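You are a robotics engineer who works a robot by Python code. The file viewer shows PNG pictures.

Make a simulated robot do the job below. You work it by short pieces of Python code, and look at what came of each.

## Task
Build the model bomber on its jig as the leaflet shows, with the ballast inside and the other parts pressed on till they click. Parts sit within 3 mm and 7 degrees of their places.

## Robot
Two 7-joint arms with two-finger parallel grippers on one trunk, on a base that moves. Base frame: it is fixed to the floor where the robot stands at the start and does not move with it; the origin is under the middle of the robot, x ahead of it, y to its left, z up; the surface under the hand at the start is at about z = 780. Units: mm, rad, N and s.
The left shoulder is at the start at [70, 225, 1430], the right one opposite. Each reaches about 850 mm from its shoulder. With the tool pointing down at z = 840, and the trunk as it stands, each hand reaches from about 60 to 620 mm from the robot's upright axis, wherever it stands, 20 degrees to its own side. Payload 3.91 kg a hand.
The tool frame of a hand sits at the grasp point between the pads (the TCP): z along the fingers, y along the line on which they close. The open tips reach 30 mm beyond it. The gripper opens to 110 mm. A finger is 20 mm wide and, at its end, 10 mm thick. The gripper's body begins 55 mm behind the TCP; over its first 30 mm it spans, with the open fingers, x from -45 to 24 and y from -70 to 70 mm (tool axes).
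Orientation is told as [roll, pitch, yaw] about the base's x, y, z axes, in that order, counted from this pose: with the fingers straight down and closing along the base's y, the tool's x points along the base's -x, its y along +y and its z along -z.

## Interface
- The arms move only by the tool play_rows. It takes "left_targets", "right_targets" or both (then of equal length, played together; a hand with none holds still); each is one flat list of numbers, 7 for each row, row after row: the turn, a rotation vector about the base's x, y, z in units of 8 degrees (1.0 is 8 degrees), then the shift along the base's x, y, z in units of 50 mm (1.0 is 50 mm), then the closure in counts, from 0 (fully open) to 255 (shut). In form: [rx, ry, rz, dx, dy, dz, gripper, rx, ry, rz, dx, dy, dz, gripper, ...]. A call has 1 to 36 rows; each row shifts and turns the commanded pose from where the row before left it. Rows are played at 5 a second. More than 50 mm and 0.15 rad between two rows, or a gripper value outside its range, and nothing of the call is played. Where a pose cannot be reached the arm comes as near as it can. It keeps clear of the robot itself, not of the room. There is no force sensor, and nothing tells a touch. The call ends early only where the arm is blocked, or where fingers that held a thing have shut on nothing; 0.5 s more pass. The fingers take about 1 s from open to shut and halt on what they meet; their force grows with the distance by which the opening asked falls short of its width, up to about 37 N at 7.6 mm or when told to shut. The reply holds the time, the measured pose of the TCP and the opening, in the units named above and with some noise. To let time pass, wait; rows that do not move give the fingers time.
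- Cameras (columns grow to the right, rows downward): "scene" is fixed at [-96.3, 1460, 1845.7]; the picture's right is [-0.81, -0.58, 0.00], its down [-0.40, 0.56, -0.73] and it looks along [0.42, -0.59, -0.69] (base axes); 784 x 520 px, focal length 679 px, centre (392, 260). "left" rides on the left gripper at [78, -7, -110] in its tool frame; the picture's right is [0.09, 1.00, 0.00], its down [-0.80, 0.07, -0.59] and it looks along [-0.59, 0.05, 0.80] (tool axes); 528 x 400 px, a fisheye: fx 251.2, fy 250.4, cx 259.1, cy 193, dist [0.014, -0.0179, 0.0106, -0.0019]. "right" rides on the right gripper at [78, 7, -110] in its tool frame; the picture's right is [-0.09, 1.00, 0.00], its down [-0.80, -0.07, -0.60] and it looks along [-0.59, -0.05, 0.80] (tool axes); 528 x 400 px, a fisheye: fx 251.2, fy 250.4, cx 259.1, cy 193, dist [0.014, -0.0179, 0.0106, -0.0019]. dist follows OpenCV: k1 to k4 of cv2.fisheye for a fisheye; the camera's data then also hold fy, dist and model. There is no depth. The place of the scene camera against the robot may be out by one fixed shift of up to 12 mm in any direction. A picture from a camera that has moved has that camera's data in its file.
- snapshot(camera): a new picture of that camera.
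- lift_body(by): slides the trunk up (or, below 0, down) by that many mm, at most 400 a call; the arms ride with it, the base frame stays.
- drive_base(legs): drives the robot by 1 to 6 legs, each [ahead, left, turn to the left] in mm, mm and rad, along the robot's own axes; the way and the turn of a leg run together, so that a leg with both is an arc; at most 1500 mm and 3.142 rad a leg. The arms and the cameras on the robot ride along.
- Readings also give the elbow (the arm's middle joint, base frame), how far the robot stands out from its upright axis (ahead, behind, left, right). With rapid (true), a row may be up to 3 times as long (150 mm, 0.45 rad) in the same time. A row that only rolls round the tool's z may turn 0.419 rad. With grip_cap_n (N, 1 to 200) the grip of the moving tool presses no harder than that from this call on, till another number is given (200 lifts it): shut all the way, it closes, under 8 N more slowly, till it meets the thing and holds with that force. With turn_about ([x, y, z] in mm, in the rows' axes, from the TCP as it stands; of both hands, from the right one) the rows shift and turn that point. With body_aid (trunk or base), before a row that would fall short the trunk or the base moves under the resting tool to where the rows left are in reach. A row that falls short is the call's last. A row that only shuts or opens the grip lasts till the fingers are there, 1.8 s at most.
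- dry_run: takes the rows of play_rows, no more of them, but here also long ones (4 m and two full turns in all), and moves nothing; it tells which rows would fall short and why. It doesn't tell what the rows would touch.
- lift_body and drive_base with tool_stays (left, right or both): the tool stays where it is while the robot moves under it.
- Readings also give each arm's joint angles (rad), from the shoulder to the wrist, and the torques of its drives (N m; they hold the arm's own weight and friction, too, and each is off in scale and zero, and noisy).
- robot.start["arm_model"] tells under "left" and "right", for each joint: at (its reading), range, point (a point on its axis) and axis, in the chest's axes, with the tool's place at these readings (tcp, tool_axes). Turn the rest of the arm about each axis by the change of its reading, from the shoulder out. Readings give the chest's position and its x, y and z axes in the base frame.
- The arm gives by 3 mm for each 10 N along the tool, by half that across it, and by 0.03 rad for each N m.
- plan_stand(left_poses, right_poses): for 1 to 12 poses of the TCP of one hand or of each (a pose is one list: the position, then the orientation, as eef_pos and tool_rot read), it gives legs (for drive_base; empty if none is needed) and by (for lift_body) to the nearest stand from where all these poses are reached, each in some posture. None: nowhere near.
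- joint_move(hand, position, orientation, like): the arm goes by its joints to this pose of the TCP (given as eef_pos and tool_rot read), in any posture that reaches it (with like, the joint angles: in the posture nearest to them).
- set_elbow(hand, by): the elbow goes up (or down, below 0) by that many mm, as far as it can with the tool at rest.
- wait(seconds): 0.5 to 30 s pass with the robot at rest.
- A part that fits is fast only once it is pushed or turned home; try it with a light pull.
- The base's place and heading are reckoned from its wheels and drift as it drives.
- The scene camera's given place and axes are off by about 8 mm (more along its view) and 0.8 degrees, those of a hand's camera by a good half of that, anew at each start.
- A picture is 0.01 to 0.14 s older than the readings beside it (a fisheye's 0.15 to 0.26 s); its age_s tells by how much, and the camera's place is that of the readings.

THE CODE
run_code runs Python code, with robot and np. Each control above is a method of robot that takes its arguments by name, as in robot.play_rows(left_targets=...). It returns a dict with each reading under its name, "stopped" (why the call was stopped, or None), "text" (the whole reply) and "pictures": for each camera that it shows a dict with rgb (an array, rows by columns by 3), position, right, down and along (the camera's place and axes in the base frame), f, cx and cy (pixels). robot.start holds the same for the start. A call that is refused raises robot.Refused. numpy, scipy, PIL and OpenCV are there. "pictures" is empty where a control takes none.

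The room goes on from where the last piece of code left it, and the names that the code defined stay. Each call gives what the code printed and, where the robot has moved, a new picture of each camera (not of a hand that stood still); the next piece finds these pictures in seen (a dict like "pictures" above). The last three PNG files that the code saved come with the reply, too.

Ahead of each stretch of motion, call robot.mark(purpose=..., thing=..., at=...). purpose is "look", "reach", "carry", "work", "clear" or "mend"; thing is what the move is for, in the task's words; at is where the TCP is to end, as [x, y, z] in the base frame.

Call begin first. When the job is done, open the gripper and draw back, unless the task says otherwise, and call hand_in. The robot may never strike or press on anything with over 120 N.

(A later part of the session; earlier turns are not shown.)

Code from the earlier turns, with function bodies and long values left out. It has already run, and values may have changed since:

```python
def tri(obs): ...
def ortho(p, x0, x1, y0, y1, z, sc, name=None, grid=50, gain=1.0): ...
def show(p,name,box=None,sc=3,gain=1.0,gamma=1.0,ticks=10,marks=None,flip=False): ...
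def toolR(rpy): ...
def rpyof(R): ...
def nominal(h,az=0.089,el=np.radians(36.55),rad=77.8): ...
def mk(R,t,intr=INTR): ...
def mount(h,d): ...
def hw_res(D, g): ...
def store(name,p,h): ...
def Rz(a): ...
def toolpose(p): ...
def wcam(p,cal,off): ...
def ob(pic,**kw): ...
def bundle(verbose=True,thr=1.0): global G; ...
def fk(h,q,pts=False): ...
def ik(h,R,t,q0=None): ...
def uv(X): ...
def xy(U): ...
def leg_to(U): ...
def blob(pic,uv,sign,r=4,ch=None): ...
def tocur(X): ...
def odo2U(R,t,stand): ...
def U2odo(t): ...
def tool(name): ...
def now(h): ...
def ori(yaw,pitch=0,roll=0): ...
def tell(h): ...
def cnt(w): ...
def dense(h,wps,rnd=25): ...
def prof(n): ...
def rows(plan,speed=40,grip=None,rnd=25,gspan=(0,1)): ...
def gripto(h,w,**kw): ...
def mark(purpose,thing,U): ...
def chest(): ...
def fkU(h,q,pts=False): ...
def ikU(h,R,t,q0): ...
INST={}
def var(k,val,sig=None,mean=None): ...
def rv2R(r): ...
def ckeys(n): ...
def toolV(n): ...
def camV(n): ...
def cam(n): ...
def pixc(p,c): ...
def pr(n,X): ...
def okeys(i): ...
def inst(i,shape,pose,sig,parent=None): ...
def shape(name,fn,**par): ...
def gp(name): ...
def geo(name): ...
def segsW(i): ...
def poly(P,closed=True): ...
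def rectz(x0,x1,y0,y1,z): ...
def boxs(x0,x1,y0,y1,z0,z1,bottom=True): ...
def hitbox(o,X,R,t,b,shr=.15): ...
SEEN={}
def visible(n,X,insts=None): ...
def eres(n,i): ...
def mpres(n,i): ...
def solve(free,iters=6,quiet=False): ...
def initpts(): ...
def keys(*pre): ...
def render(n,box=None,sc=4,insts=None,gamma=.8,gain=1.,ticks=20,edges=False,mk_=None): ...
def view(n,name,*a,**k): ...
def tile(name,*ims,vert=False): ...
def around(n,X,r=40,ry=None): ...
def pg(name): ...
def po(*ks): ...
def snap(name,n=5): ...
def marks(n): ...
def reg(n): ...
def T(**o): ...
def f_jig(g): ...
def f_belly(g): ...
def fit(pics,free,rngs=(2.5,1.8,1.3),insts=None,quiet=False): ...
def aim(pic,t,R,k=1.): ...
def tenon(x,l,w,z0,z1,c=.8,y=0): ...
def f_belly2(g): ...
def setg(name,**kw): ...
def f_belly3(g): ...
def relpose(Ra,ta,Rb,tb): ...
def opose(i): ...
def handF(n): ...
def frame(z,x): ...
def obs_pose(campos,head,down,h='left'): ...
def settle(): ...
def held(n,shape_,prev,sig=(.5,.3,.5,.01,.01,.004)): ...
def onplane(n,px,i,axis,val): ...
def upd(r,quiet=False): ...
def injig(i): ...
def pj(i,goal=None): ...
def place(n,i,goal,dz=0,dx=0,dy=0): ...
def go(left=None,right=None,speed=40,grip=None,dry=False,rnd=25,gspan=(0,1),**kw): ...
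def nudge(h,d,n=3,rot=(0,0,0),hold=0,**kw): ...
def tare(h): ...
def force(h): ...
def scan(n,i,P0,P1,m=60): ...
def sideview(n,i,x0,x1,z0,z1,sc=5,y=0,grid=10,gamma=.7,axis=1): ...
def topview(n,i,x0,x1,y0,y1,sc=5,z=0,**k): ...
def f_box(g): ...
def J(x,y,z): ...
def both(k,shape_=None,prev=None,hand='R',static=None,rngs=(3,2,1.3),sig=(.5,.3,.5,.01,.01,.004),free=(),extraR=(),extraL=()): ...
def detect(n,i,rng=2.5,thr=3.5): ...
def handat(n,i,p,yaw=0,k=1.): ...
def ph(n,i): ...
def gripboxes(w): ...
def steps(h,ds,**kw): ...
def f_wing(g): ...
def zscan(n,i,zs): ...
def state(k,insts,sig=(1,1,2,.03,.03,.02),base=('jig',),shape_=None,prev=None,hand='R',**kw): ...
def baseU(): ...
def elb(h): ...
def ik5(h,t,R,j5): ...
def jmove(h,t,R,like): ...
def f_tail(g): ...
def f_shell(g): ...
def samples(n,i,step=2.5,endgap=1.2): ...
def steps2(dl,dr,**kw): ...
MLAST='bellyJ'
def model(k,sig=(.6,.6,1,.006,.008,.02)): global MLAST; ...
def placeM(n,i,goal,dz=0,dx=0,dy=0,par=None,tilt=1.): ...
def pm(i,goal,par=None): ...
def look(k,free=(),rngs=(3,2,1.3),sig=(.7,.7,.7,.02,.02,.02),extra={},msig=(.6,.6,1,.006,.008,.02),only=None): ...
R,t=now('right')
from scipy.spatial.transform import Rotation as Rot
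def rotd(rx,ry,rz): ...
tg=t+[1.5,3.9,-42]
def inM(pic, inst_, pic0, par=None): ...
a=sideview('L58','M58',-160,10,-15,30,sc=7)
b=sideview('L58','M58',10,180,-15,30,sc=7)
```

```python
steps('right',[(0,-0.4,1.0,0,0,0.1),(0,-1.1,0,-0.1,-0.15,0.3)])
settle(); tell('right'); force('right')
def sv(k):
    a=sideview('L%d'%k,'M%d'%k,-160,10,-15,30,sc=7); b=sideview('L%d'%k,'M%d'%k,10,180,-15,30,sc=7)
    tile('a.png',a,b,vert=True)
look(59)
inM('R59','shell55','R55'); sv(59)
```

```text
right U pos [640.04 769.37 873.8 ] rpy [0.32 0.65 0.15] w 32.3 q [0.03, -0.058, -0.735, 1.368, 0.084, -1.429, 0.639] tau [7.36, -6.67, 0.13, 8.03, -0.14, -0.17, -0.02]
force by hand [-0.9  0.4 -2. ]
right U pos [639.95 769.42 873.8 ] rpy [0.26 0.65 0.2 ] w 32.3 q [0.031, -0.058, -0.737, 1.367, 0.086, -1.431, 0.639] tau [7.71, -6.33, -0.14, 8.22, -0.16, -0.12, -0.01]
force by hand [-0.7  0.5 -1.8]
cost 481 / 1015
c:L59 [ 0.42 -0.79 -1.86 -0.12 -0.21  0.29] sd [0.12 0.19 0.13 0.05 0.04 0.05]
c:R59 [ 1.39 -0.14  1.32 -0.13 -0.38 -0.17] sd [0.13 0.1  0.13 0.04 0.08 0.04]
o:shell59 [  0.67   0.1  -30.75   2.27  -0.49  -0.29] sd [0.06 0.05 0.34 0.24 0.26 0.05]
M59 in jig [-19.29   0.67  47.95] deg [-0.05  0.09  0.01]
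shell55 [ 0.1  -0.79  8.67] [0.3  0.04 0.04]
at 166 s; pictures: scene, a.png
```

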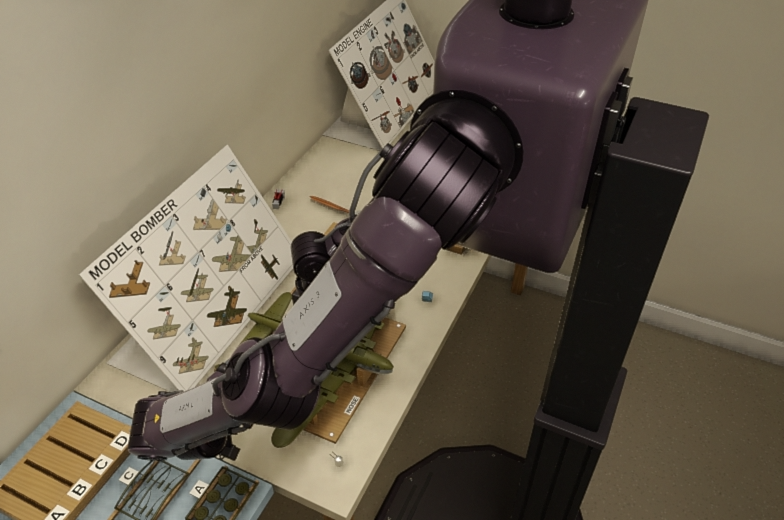

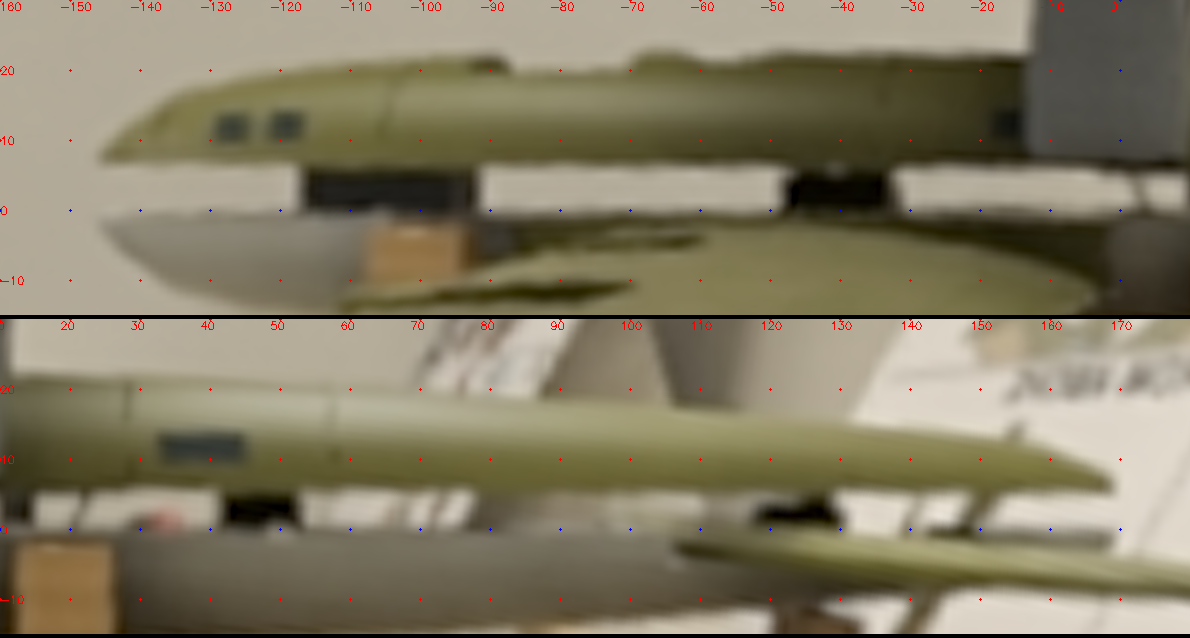

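```python
steps('right',[(0,0.35,-0.3,-0.1,-0.15,0),(0,0,-1.2,0,-0.15,0)])
settle(); tell('right'); force('right')
look(60)
inM('R60','shell55','R55'); sv(60)
```

```text
right U pos [640.42 769.51 873.74] rpy [-0.09  0.43  0.22] w 32.3 q [0.037, -0.054, -0.747, 1.363, 0.089, -1.429, 0.644] tau [7.1, -6.25, 0.38, 7.54, -0.14, 0.2, -0.05]
force by hand [ 0.8  1.3 -5.1]
right U pos [640.39 769.48 873.62] rpy [-0.08  0.44  0.2 ] w 32.3 q [0.037, -0.054, -0.747, 1.363, 0.089, -1.429, 0.644] tau [7.54, -5.76, -0.1, 7.65, -0.06, 0.16, 0.01]
force by hand [ 0.7  1.  -4.6]
cost 441 / 975
c:L60 [ 0.25 -0.98 -3.06 -0.05 -0.17  0.29] sd [0.12 0.19 0.13 0.05 0.04 0.05]
c:R60 [ 0.97  0.29  1.33 -0.06 -0.44 -0.07] sd [0.13 0.11 0.13 0.04 0.08 0.04]
o:shell60 [  0.75   0.2  -30.72   1.46  -0.33  -0.23] sd [0.06 0.05 0.33 0.23 0.25 0.05]
M60 in jig [-19.37   0.62  47.91] deg [-0.04  0.04  0.06]
shell55 [ 0.37 -0.39  8.55] [ 0.03 -0.18  0.09]
at 168 s; pictures: scene, a.png
```

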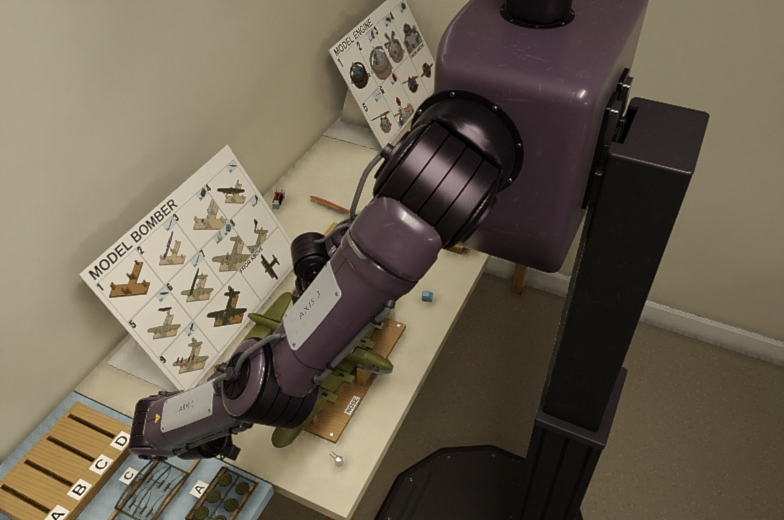

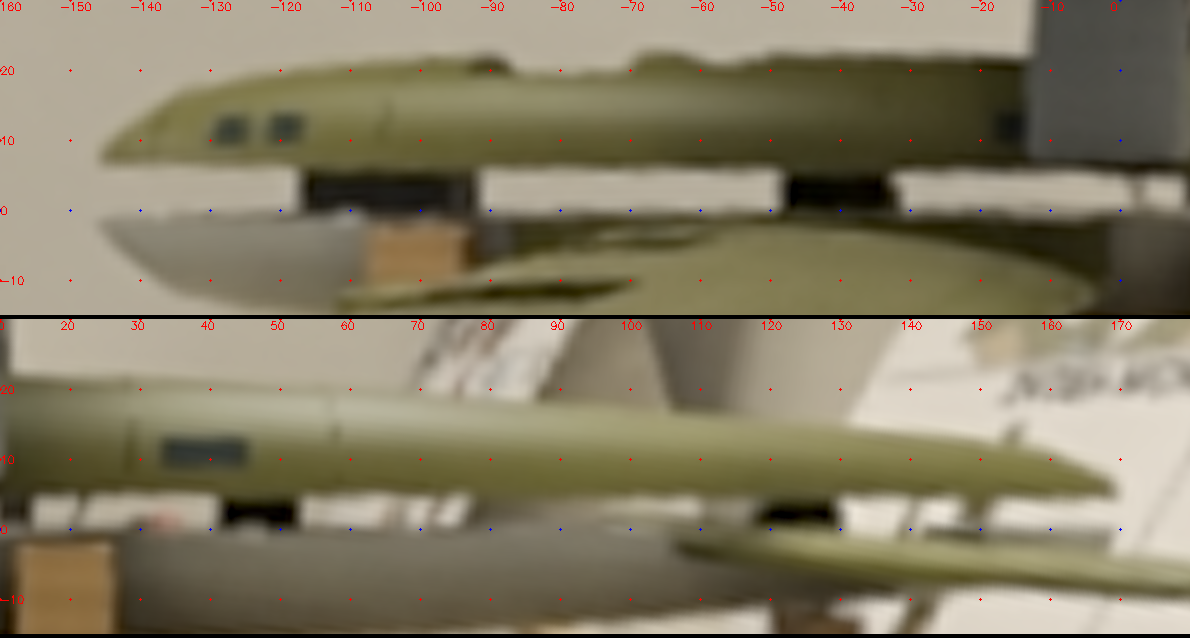

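```python
pg('bal'); pg('belly')
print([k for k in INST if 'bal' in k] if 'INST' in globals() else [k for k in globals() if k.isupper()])
ims=[sideview('L%d'%k,'M%d'%k,-125,-85,-4,12,sc=28,grid=5) for k in (56,57,58,60)]
ims.append(sideview('L56','M56',-125,-85,44,60,sc=28,grid=5,y=-3.9))
tile('a.png',*ims[:2],ims[4],vert=True); tile('b.png',*ims[2:4],vert=True)
```

```text
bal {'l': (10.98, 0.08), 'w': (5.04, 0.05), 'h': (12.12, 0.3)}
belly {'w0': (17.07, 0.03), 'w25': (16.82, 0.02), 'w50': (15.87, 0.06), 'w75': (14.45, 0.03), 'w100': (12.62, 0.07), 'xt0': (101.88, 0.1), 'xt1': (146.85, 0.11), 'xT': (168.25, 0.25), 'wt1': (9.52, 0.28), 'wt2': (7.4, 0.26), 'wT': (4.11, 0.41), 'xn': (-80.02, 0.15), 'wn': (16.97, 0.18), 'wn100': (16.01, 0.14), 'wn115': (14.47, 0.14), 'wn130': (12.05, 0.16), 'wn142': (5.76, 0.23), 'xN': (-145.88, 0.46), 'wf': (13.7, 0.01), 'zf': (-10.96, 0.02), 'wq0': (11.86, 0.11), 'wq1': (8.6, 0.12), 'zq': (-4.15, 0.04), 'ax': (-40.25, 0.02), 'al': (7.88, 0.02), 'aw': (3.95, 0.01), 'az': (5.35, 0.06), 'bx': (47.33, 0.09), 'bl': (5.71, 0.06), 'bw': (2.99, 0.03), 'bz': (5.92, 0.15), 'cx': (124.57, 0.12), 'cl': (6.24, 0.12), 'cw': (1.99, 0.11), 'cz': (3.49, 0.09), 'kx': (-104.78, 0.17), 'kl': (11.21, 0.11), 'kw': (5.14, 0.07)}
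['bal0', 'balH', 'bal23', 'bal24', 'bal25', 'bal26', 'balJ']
at 168 s; pictures: a.png, b.png
```

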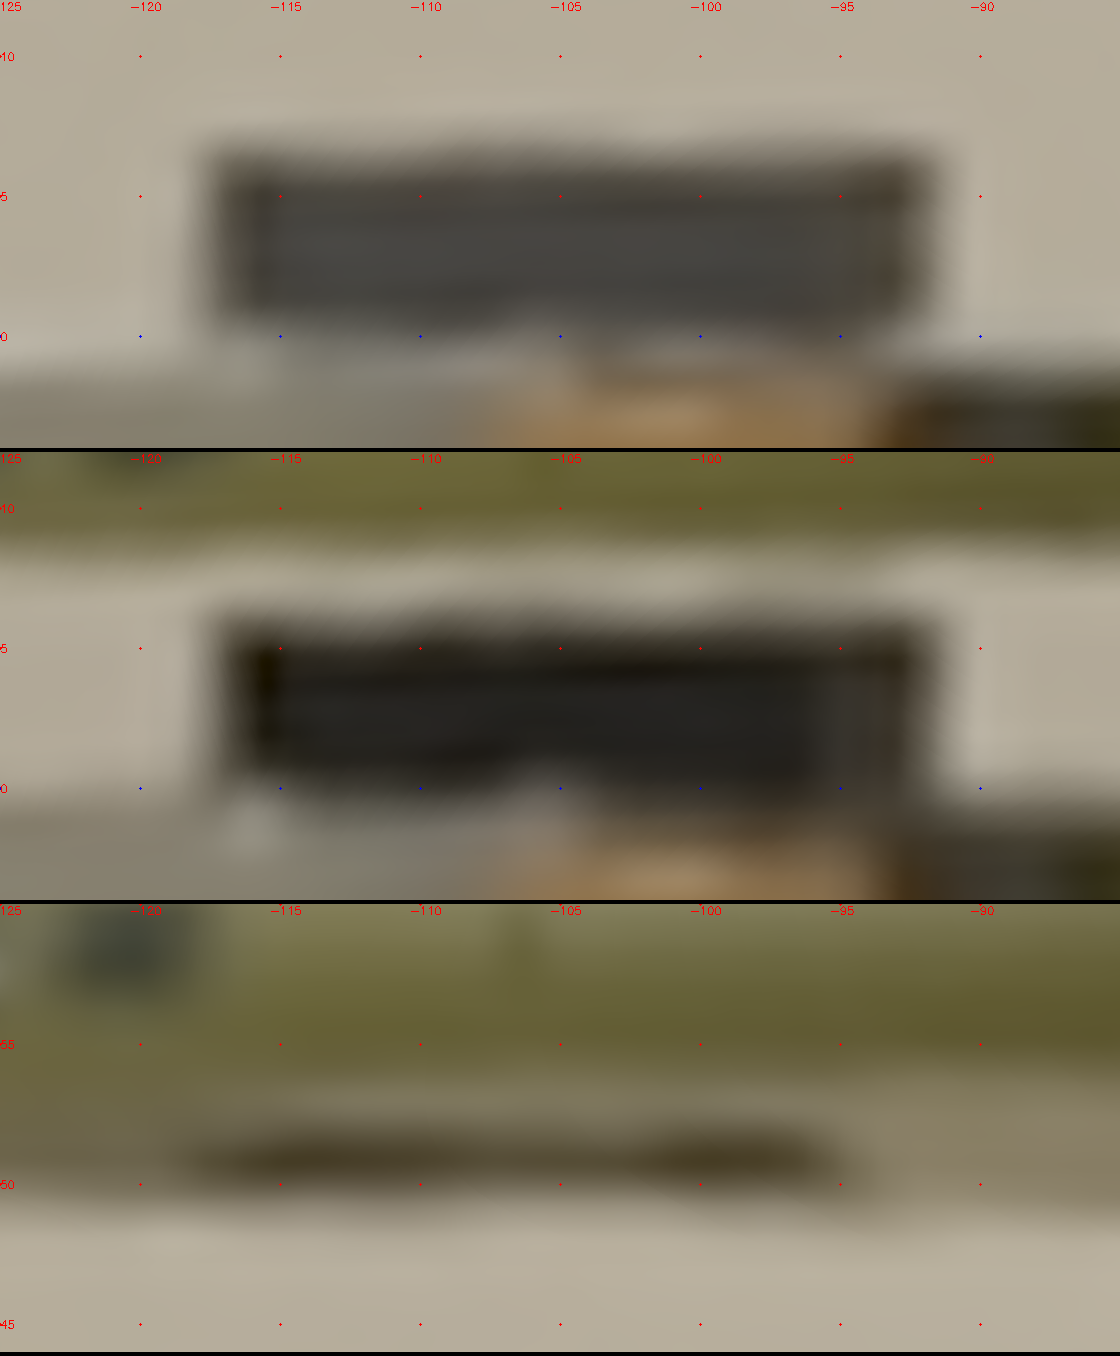

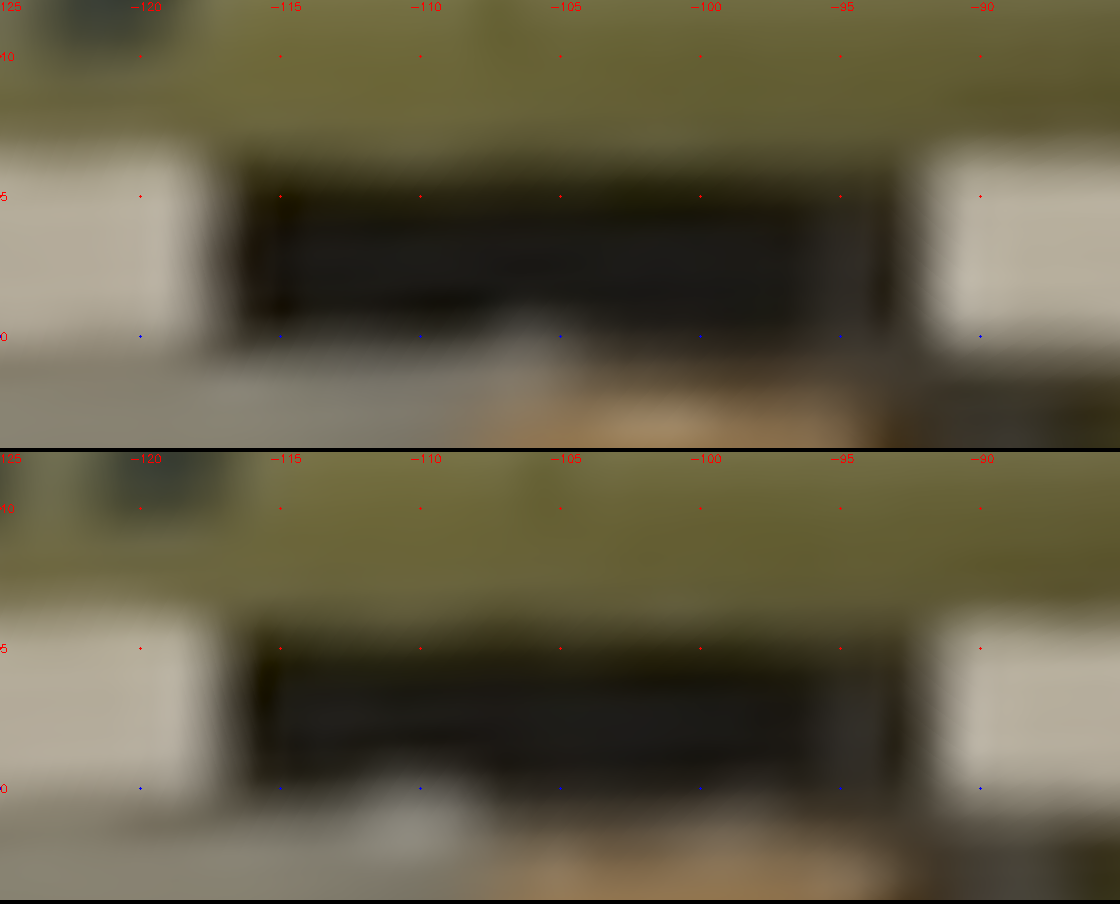

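```python
import cv2
from scipy.ndimage import map_coordinates
def samp(n,i,P,order=3):
    R,t=opose(i) if isinstance(i,str) else i
    sh=P.shape[:-1]; X=P.reshape(-1,3)@R.T+t
    uv=np.array(pr(n,X)); im=cam(n)['rgb'].astype(float)
    return np.stack([map_coordinates(im[...,c],[uv[:,1],uv[:,0]],order=order).reshape(sh) for c in range(3)],-1)
def grid(xs,y,zs):
    X,Z=np.meshgrid(xs,zs); return np.stack([X,np.full_like(X,y),Z],-1)
ims=[]
for x0,z0 in ((-105,51),(-40,51),(47,51.5),(124,52.3)):
    a=sideview('L56','M56',x0-17,x0+17,z0-5,z0+5,sc=16,grid=5,y=-3.6,gamma=1.0)
    b=sideview('L56','M56',x0-17,x0+17,-2,8,sc=16,grid=5,y=0,gamma=1.0)
    ims.append(np.vstack([np.array(a),np.array(b)]))
from PIL import Image
h=min(i.shape[0] for i in ims); w=min(i.shape[1] for i in ims); ims=[i[:h,:w] for i in ims]
Image.fromarray(np.vstack([np.hstack(ims[:2]),np.hstack(ims[2:])])).save('a.png')
for x0,z0 in ((-105,50.8),(-40,51),(47,51.5),(124,52.3)):
    xs=np.arange(x0-16,x0+16.01,1.0)
    g=samp('L56','M56',grid(xs,-3.6,np.arange(z0-1.2,z0+1.3,.3))).mean(-1).mean(0)
    print(x0,np.round(g).astype(int).tolist())
    g=samp('L56','M56',grid(xs,0,np.arange(1.2,2.7,.3))).mean(-1).mean(0)
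    print('   ',np.round(g).astype(int).tolist())
```

```text
-105 [67, 67, 64, 58, 53, 49, 46, 45, 46, 47, 47, 49, 52, 56, 58, 58, 58, 58, 58, 55, 50, 46, 46, 47, 50, 57, 68, 81, 89, 92, 92, 91, 90]
    [143, 143, 135, 104, 62, 39, 37, 39, 39, 39, 39, 38, 37, 36, 37, 39, 39, 38, 38, 38, 37, 37, 36, 36, 36, 37, 38, 38, 42, 74, 123, 147, 144]
-40 [85, 86, 87, 88, 86, 80, 69, 60, 57, 54, 53, 54, 57, 60, 61, 60, 61, 61, 59, 56, 52, 51, 57, 61, 63, 63, 64, 65, 66, 63, 61, 63, 64]
    [143, 143, 143, 143, 144, 144, 134, 93, 41, 28, 32, 32, 33, 33, 34, 34, 33, 33, 33, 33, 33, 32, 34, 41, 64, 112, 145, 142, 143, 144, 144, 144, 143]
47 [83, 85, 85, 85, 86, 87, 87, 86, 80, 71, 65, 64, 64, 65, 71, 81, 84, 80, 75, 74, 79, 87, 93, 95, 94, 95, 94, 94, 94, 95, 97, 97, 97]
    [100, 106, 112, 122, 125, 133, 142, 144, 144, 129, 86, 40, 29, 31, 32, 31, 30, 33, 36, 35, 33, 35, 72, 130, 138, 139, 146, 156, 163, 165, 167, 169, 168]
124 [81, 82, 83, 84, 84, 84, 86, 86, 82, 75, 71, 69, 70, 72, 78, 83, 86, 87, 85, 83, 83, 89, 97, 104, 107, 109, 112, 115, 117, 117, 116, 116, 115]
    [126, 124, 117, 103, 98, 100, 101, 102, 100, 90, 75, 68, 65, 58, 54, 57, 65, 72, 71, 63, 55, 61, 95, 146, 185, 197, 196, 195, 195, 195, 198, 185, 148]
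at 168 s; pictures: a.png
```

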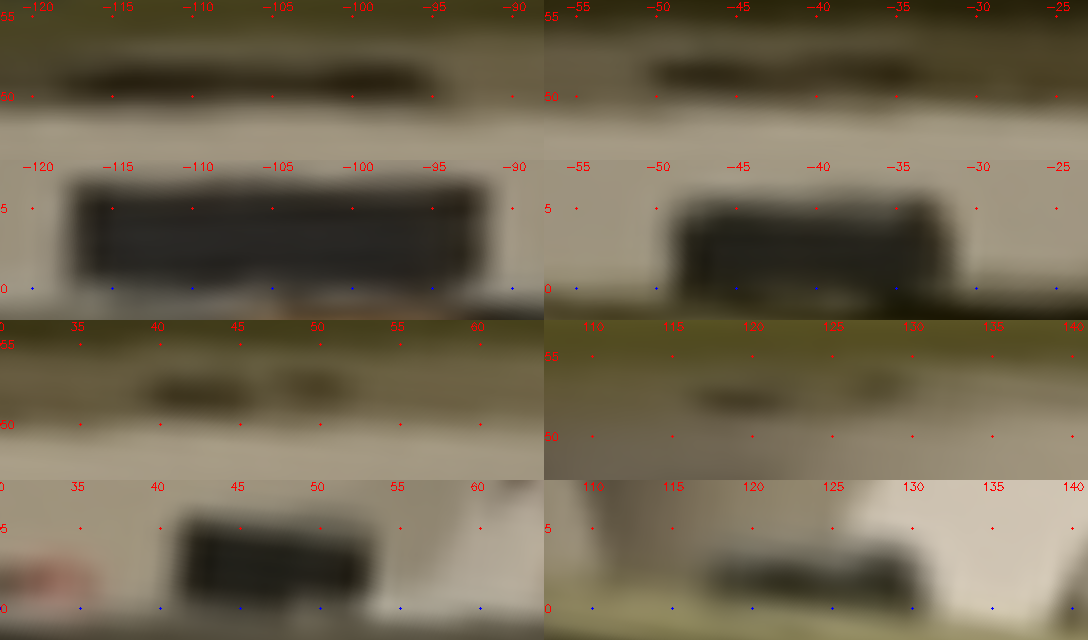

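```python
steps('right',[(0.3,0,1.5),(0.8,0,0),(0,0,-1.5)])
settle(); tell('right'); force('right')
look(61)
inM('R61','shell55','R55'); sv(61)
```

```text
right U pos [641.51 770.92 874.11] rpy [-0.1   0.37  0.15] w 32.3 q [0.038, -0.056, -0.745, 1.361, 0.089, -1.429, 0.642] tau [7.84, -5.48, 0.66, 8.55, 0.03, 0.18, -0.03]
force by hand [ 1.4 -0.1 -2.8]
right U pos [641.49 770.83 874.11] rpy [-0.08  0.37  0.11] w 32.3 q [0.037, -0.056, -0.744, 1.363, 0.089, -1.428, 0.642] tau [8.27, -5.44, 0.17, 8.58, 0.01, 0.07, -0.04]
force by hand [ 0.9 -0.2 -2. ]
cost 454 / 991
c:L61 [ 0.19 -1.07 -2.99  0.02 -0.17  0.33] sd [0.12 0.19 0.13 0.05 0.04 0.05]
c:R61 [ 1.33 -1.22  0.9  -0.08 -0.41 -0.09] sd [0.13 0.11 0.13 0.04 0.08 0.04]
o:shell61 [  0.7    0.17 -30.98   1.49  -0.07  -0.26] sd [0.06 0.05 0.33 0.24 0.26 0.05]
M61 in jig [-19.36   0.57  47.83] deg [0.04 0.01 0.12]
shell55 [ 1.85 -0.5   8.69] [-0.07 -0.19 -0.06]
at 169 s; pictures: scene, a.png
```

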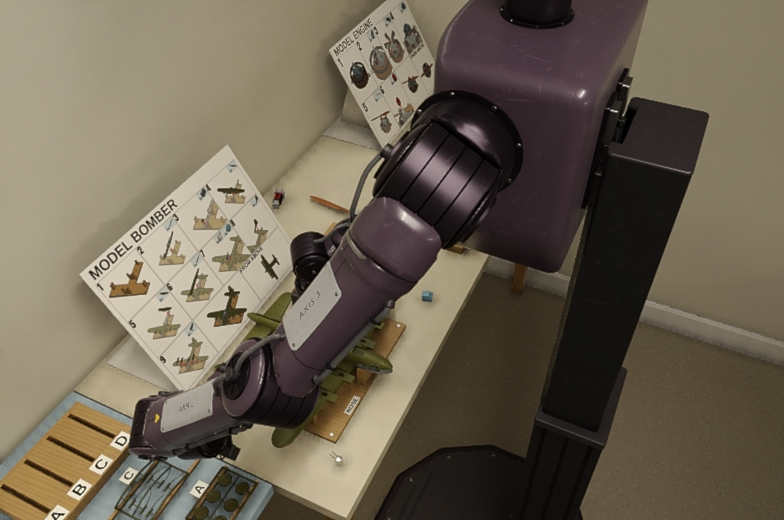

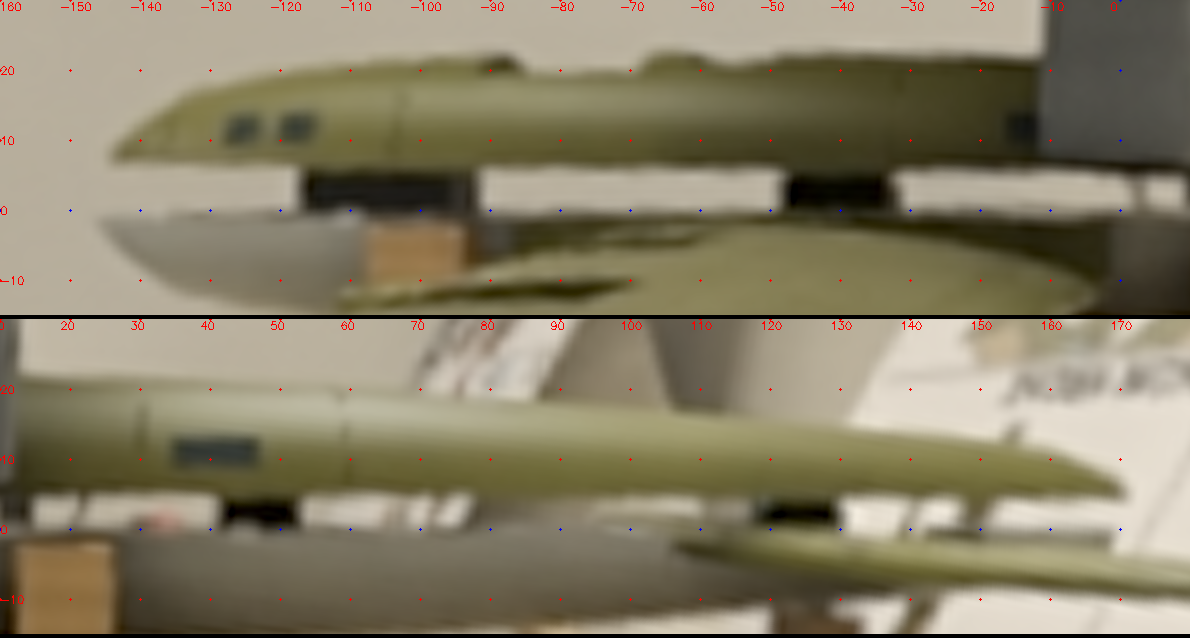

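```python
steps('right',[(-0.3,0.2,-0.6,0,-0.15,0),(-0.15,0.4,0),(-0.05,0.4,0),(-0.15,-0.4,0),(0,-0.5,0),(0,-0.5,0),(0,-0.3,0),(0,0.5,0),(0,0.4,0)])
settle(); tell('right'); force('right')
look(62)
inM('R62','shell55','R55'); sv(62)
```

```text
right U pos [642.04 770.2  871.75] rpy [-0.15  0.42 -0.01] w 32.3 q [0.037, -0.056, -0.744, 1.356, 0.091, -1.424, 0.642] tau [7.51, -5.92, -0.05, 6.98, -0.14, 0.05, -0.1]
force by hand [ 0.3  1.  -5.4]
right U pos [641.87 770.73 871.78] rpy [-0.19  0.4   0.03] w 32.3 q [0.038, -0.056, -0.745, 1.356, 0.091, -1.424, 0.644] tau [7.64, -5.6, 0.29, 8.05, -0.14, 0.03, -0.1]
force by hand [ 0.4  0.2 -3.2]
cost 505 / 1001
c:L62 [ 0.22 -0.87 -3.14 -0.05 -0.12  0.3 ] sd [0.12 0.19 0.13 0.05 0.04 0.05]
c:R62 [ 0.58 -1.12  1.28  0.11 -0.31 -0.07] sd [0.13 0.1  0.13 0.04 0.08 0.04]
o:shell62 [  0.77   0.21 -30.81   1.14   0.43  -0.2 ] sd [0.06 0.05 0.32 0.23 0.24 0.05]
M62 in jig [-19.45   0.59  47.4 ] deg [0.14 0.06 0.41]
shell55 [ 1.48 -0.48  7.17] [-0.09 -0.11 -0.41]
at 171 s; pictures: scene, a.png
```

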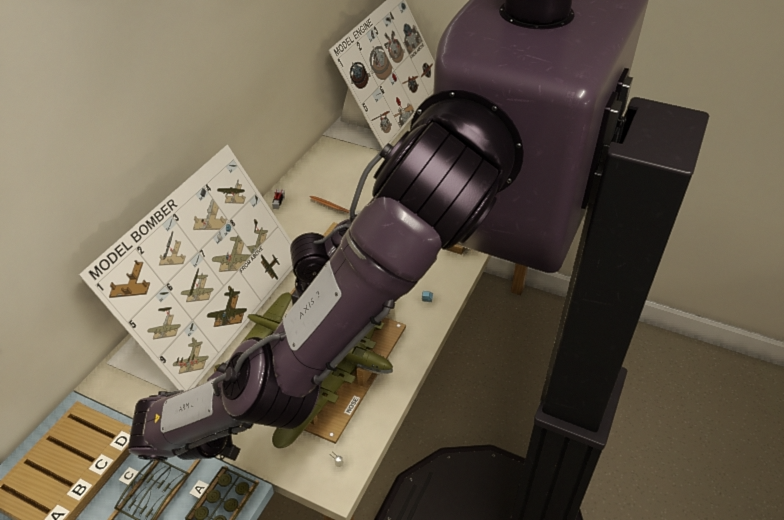

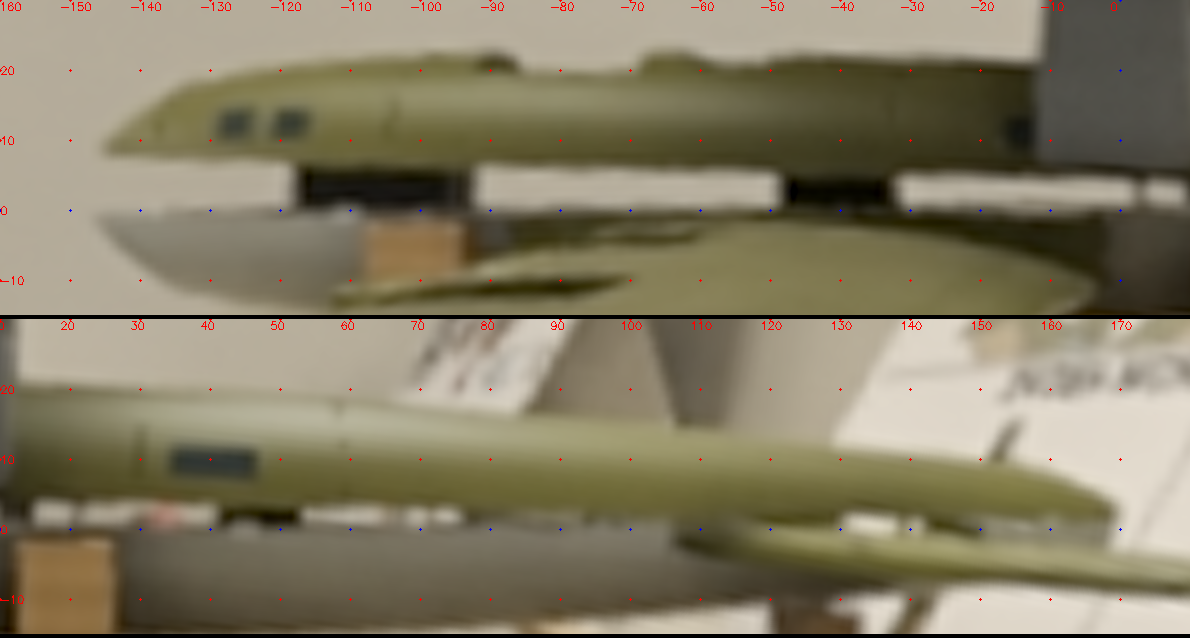

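```python
from scipy.ndimage import gaussian_filter
from scipy.optimize import least_squares
def track(n0,n1,box,d0=(0,0),search=4):
    A=gaussian_filter(cam(n0)['rgb'].astype(float),(0.6,0.6,0)); B=gaussian_filter(cam(n1)['rgb'].astype(float),(0.6,0.6,0))
    x0,y0,x1,y1=box; X,Y=np.meshgrid(np.arange(x0,x1),np.arange(y0,y1)); a=A[y0:y1,x0:x1]
    def res(d,order=3):
        b=np.stack([map_coordinates(B[...,c],[Y+d[1],X+d[0]],order=order) for c in range(3)],-1)
        a_=a-a.mean((0,1)); b_=b-b.mean((0,1))
        return (a_/np.linalg.norm(a_)-b_/np.linalg.norm(b_)).ravel()
    best=min(((np.sum(res((d0[0]+i,d0[1]+j),1)**2),d0[0]+i,d0[1]+j) for i in range(-search,search+1) for j in range(-search,search+1)))
    r=least_squares(res,[best[1]+.01,best[2]+.01]); return np.r_[r.x,2*r.cost]
tile('a.png',render('L57',(0,0,264,130),4.5,insts=[]),render('L62',(0,0,264,130),4.5,insts=[]),vert=True)
tile('b.png',render('L57',(220,20,484,130),4.5,insts=[]),render('L62',(220,20,484,130),4.5,insts=[]),vert=True)
view('R62','c.png',(110,0,410,260),3.5)
```

```text
at 171 s; pictures: a.png, b.png, c.png
```

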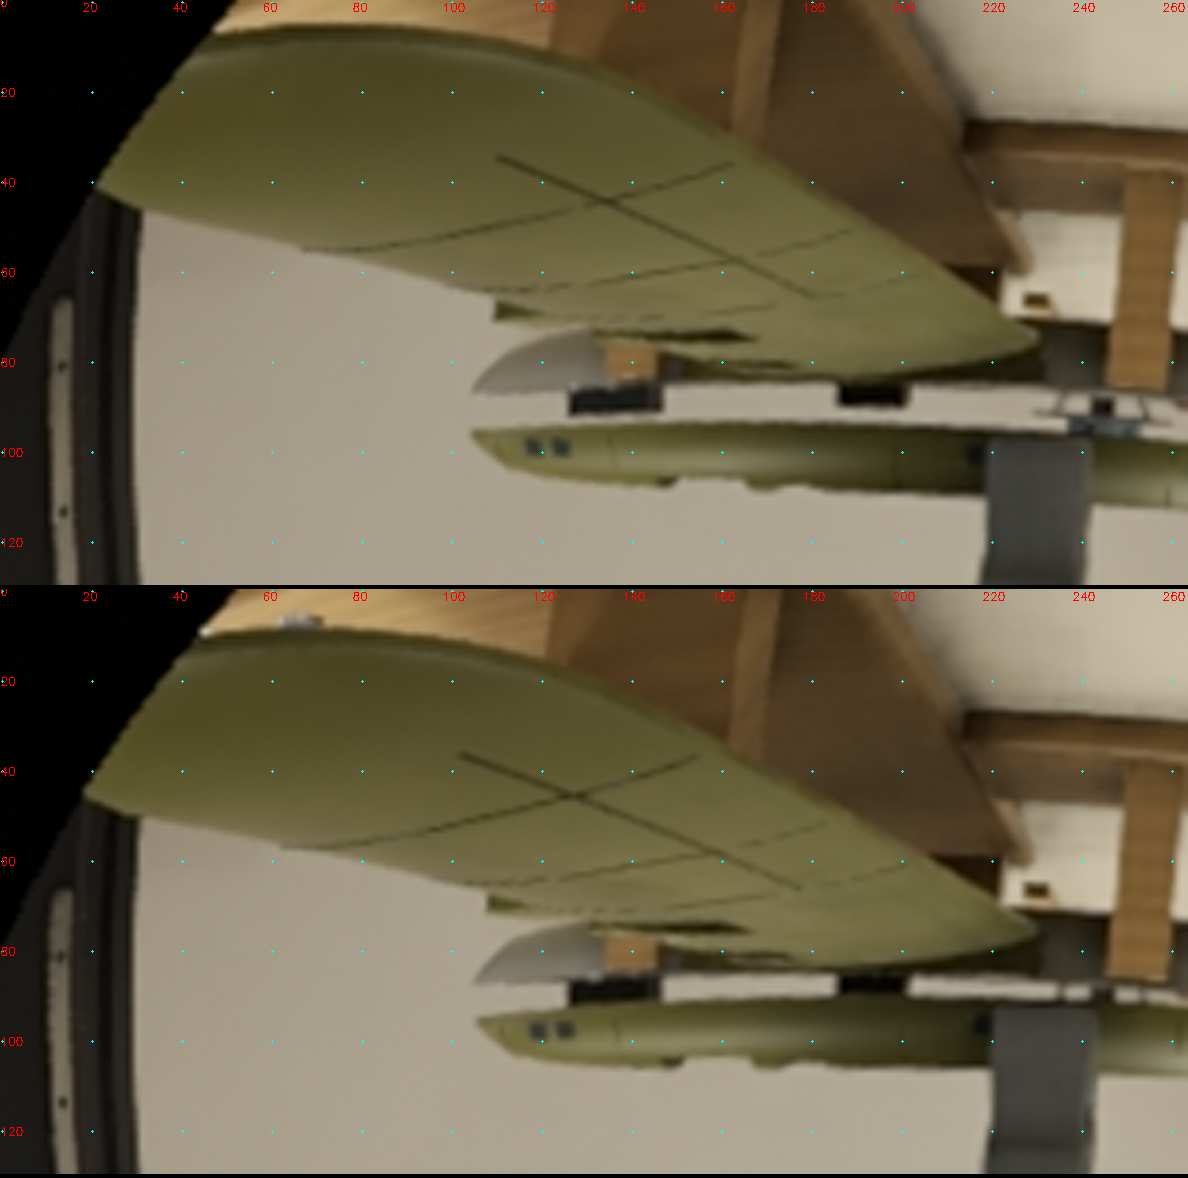

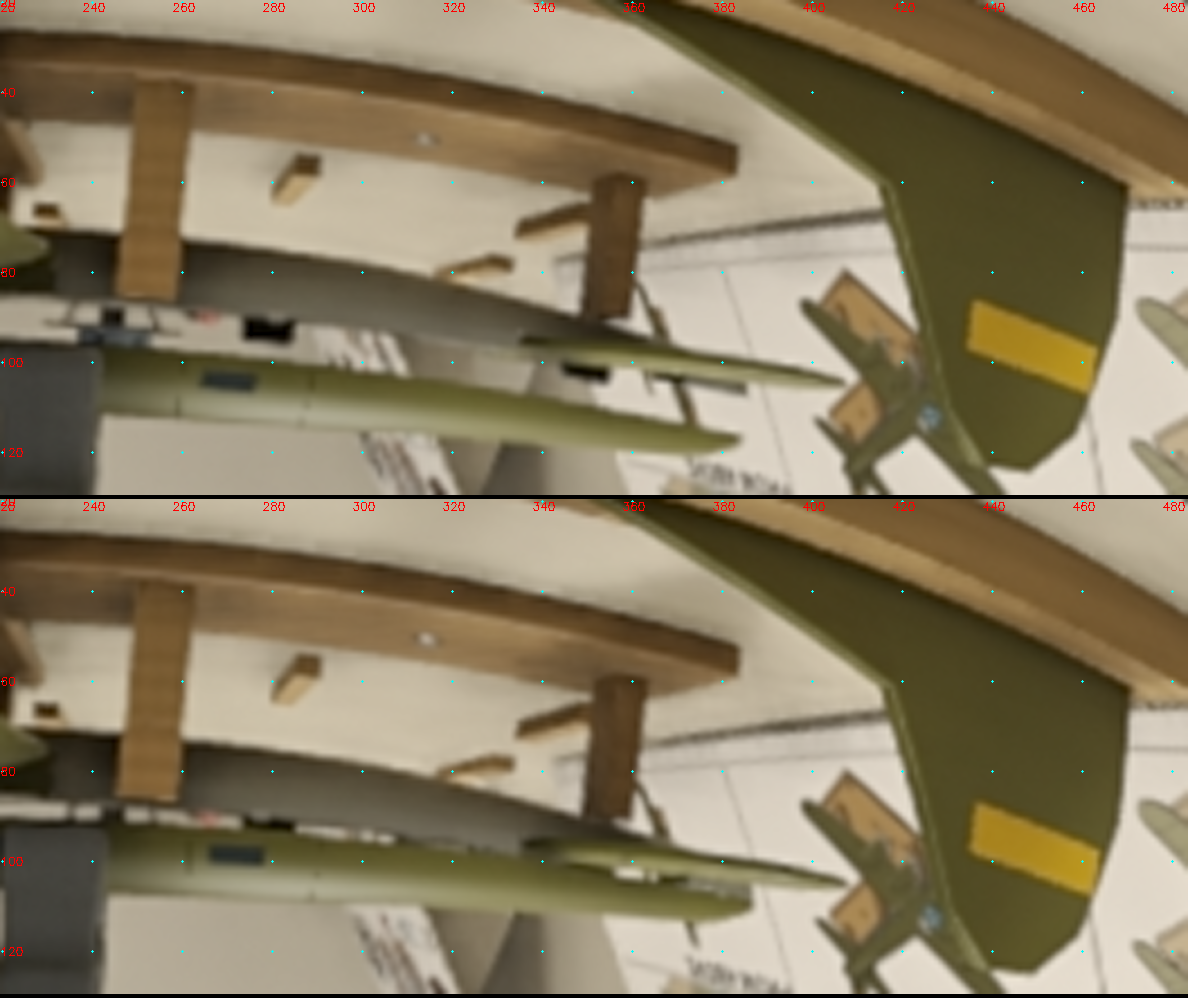

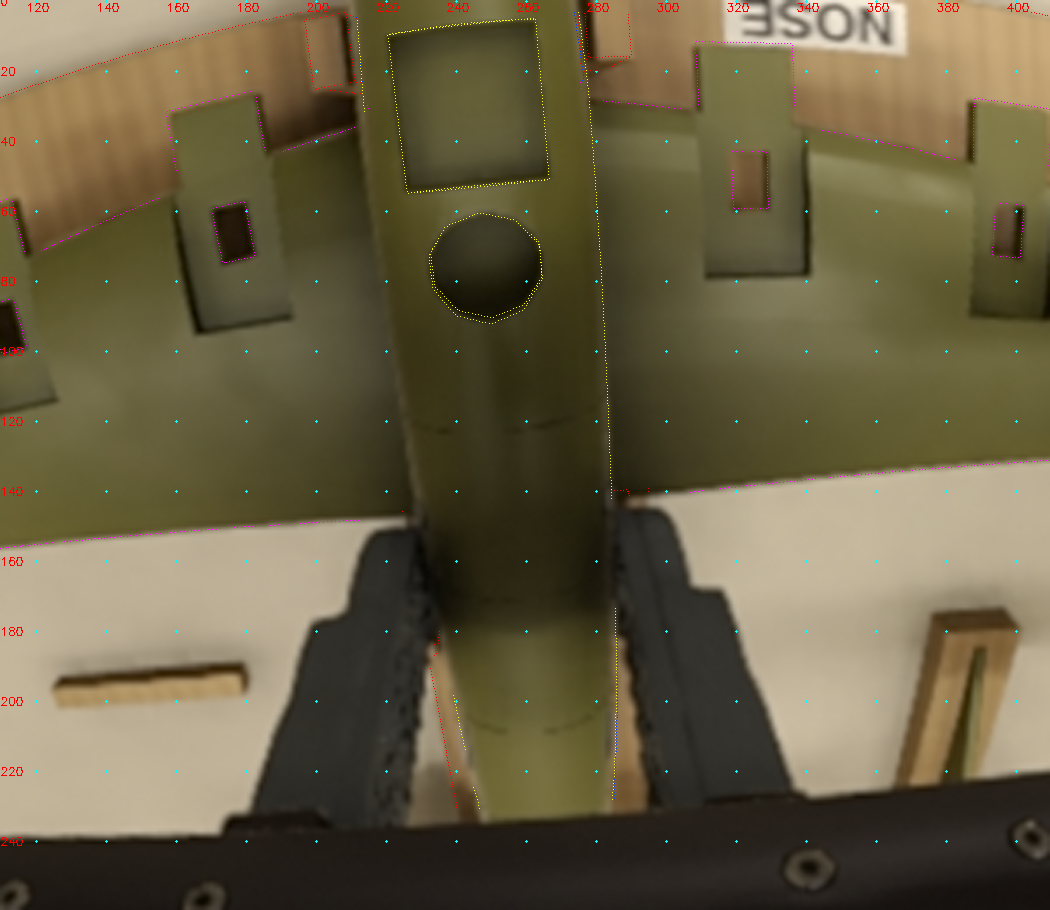

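```python
boxes={'wingx':((122,36,146,52),(-4,0),7),'bnose':((100,74,124,89),(0,0),2),'balL':((120,87,131,91),(0,0),1),'balR':((141,86,152,90),(0,0),1),'tenA':((180,85,207,89),(0,0),1),'jigC':((240,45,266,68),(0,0),2),'tailtip':((390,99,410,108),(0,0),2),
'swin':((113,95,130,103),(0,-1),4),'snose':((100,93,116,108),(0,-1),4),'smid':((259,100,281,109),(0,-3),4),'srec':((140,102,182,113),(0,-2),4),'stail':((360,113,388,123),(0,-5),4)}
for nm,(b,d0,s) in boxes.items():
    print('%8s'%nm,' | '.join('%5.2f %5.2f (%.2f)'%tuple(track('L57','L%d'%k,b,d0,s)) for k in range(58,63)))
```

```text
wingx -3.70  0.40 (0.08) | -3.66  0.37 (0.09) | -4.30  0.88 (0.05) | -3.92  1.19 (0.08) | -6.99  1.27 (0.11)
   bnose  0.44  0.11 (0.00) |  0.26  0.05 (0.00) |  0.12  0.40 (0.01) |  0.26  0.48 (0.01) |  0.33  0.43 (0.01)
    balL  0.30 -0.09 (0.00) |  0.25 -0.05 (0.00) |  0.17  0.44 (0.00) |  0.20  0.48 (0.00) | -0.21  0.46 (0.00)
    balR  0.20  0.06 (0.00) |  0.16  0.02 (0.00) |  0.19  0.38 (0.00) |  0.22  0.41 (0.00) | -0.21  0.41 (0.00)
    tenA  0.05  0.01 (0.00) | -0.01 -0.00 (0.00) |  0.09  0.40 (0.00) |  0.05  0.47 (0.00) | -0.07  0.42 (0.00)
    jigC  0.04  0.00 (0.00) | -0.16  0.02 (0.00) |  0.23  0.12 (0.00) |  0.19  0.24 (0.00) |  0.24  0.21 (0.00)
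 tailtip  0.04 -0.15 (0.01) | -0.06 -0.17 (0.01) |  0.38  0.32 (0.01) |  0.21  0.38 (0.01) |  0.35  0.31 (0.01)
    swin -0.95 -1.48 (0.03) |  0.18 -1.51 (0.04) |  0.15 -1.38 (0.04) |  1.50 -1.41 (0.04) |  0.96 -1.22 (0.05)
   snose -0.97 -1.26 (0.00) |  0.34 -1.30 (0.00) |  0.23 -1.05 (0.00) |  1.38 -1.09 (0.01) |  1.06 -0.71 (0.01)
    smid  0.28 -3.17 (0.01) | -0.26 -3.64 (0.01) |  0.47 -3.77 (0.02) |  2.04 -3.53 (0.02) |  1.76 -5.50 (0.02)
    srec -0.69 -1.92 (0.01) |  0.13 -2.13 (0.01) |  0.43 -1.85 (0.02) |  1.85 -1.82 (0.02) |  1.66 -2.25 (0.04)
   stail  0.52 -3.70 (0.06) |  0.29 -4.30 (0.05) |  1.14 -4.36 (0.08) |  2.08 -4.09 (0.09) |  3.26 -7.81 (0.29)
at 171 s; pictures: none, as the robot has not moved
```

```python
steps('right',[(-0.3,0,0,0,-0.1,0),(-0.3,0,0,0,-0.1,0),(-0.3,0,0,0,-0.1,0)])
settle(); tell('right'); force('right')
look(63)
inM('R63','shell55','R55'); pm('shell63',[0]*6); sv(63)
def trk(ks):
    for nm,(b,d0,s) in boxes.items():
        print('%8s'%nm,' | '.join('%5.2f %5.2f (%.2f)'%tuple(track('L57','L%d'%k,b,d0,s)) for k in ks))
trk((62,63))
```

```text
right U pos [640.25 771.07 872.17] rpy [-0.08  0.4   0.2 ] w 32.3 q [0.035, -0.054, -0.747, 1.363, 0.091, -1.424, 0.644] tau [7.01, -5.86, -0.47, 8.0, -0.09, -0.19, 0.02]
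force by hand [-1.2  0.3 -2.5]
right U pos [640.19 771.06 872.1 ] rpy [-0.09  0.38  0.21] w 32.3 q [0.035, -0.052, -0.747, 1.363, 0.091, -1.424, 0.644] tau [6.37, -5.55, -0.28, 7.93, -0.16, -0.27, -0.01]
force by hand [-1.7  0.1 -2.8]
cost 532 / 1008
c:L63 [ 0.57 -0.82 -3.11 -0.09 -0.11  0.28] sd [0.12 0.18 0.13 0.05 0.04 0.05]
c:R63 [ 1.22 -1.71  1.14 -0.02 -0.41 -0.16] sd [0.13 0.11 0.13 0.04 0.08 0.04]
o:shell63 [  0.76   0.18 -30.67   1.43   0.57  -0.28] sd [0.07 0.05 0.32 0.23 0.25 0.05]
M63 in jig [-19.75   0.7   47.43] deg [0.1  0.03 0.4 ]
shell55 [ 0.8  -0.87  7.31] [-0.08 -0.2  -0.33]
shell63 minus goal [ 1.   -0.58  7.67] deg [ 1.21  0.51 -0.54]
   wingx -6.99  1.27 (0.11) | -8.45  1.55 (0.12)
   bnose  0.33  0.43 (0.01) |  0.03  0.47 (0.01)
    balL -0.21  0.46 (0.00) | -0.79  0.52 (0.00)
    balR -0.21  0.41 (0.00) | -0.81  0.49 (0.00)
    tenA -0.07  0.42 (0.00) | -0.62  0.44 (0.00)
    jigC  0.24  0.21 (0.00) | -0.12  0.23 (0.00)
 tailtip  0.35  0.31 (0.01) |  0.13  0.33 (0.01)
    swin  0.96 -1.22 (0.05) |  0.25 -1.08 (0.04)
   snose  1.06 -0.71 (0.01) |  0.32 -0.64 (0.01)
    smid  1.76 -5.50 (0.02) |  0.63 -5.47 (0.02)
    srec  1.66 -2.25 (0.04) |  0.84 -2.15 (0.04)
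   stail  3.26 -7.81 (0.29) |  2.23 -7.84 (0.30)
at 173 s; pictures: scene, a.png
```

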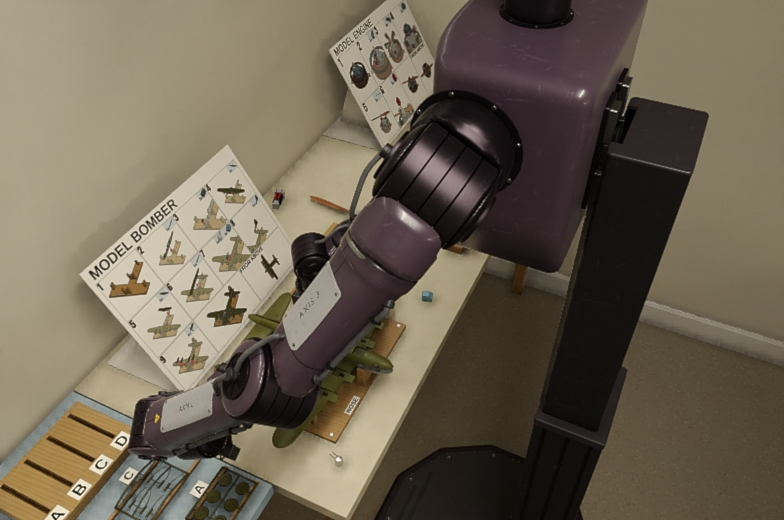

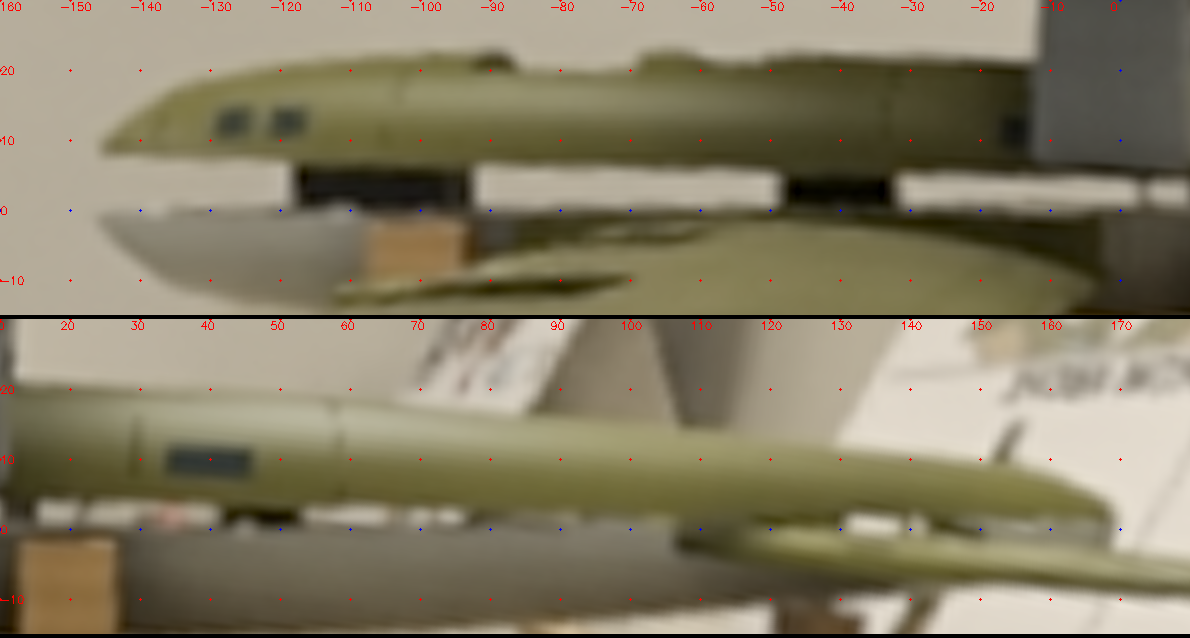

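```python
print([k for k in INST if k.startswith('M')])
print(INST['bal26'],INST['balJ'],INST['M56'])
print(SEEN.get('R39'),SEEN.get('L56'),SEEN.get('R26'))
for n,m in (('R39',None),):
    pass
ims=[]
for n in ('R31','R36','R37','R39','L53','L55'):
    m=[i for i in SEEN[n] if INST[i][0]=='belly'] if isinstance(INST['M56'],(tuple,list)) else [i for i in SEEN[n] if INST[i]['shape']=='belly']
    print(n,m)
    ims.append(topview(n,m[0],-125,-85,-20,20,sc=10,z=7,grid=5))
tile('a.png',*ims[:3]); tile('b.png',*ims[3:])
```

```text
['M48', 'M49', 'M50', 'M51', 'M52', 'M53', 'M54', 'M55', 'M56', 'M57', 'M58', 'M59', 'M60', 'M61', 'M62', 'M63']
('bal', 't:R26') ('bal', 'bellyJ') ('belly', 'jig')
['jig', 'bellyJ_39', 'wingJ_39'] ['jig', 'M56', 'wingM56', 'tailM56'] ['jig', 'bellyT', 'bal26']
R31 ['bellyJ']
R36 ['bellyJ_36']
R37 ['bellyJ_37']
R39 ['bellyJ_39']
L53 ['M53']
L55 ['M55']
at 173 s; pictures: a.png, b.png
```

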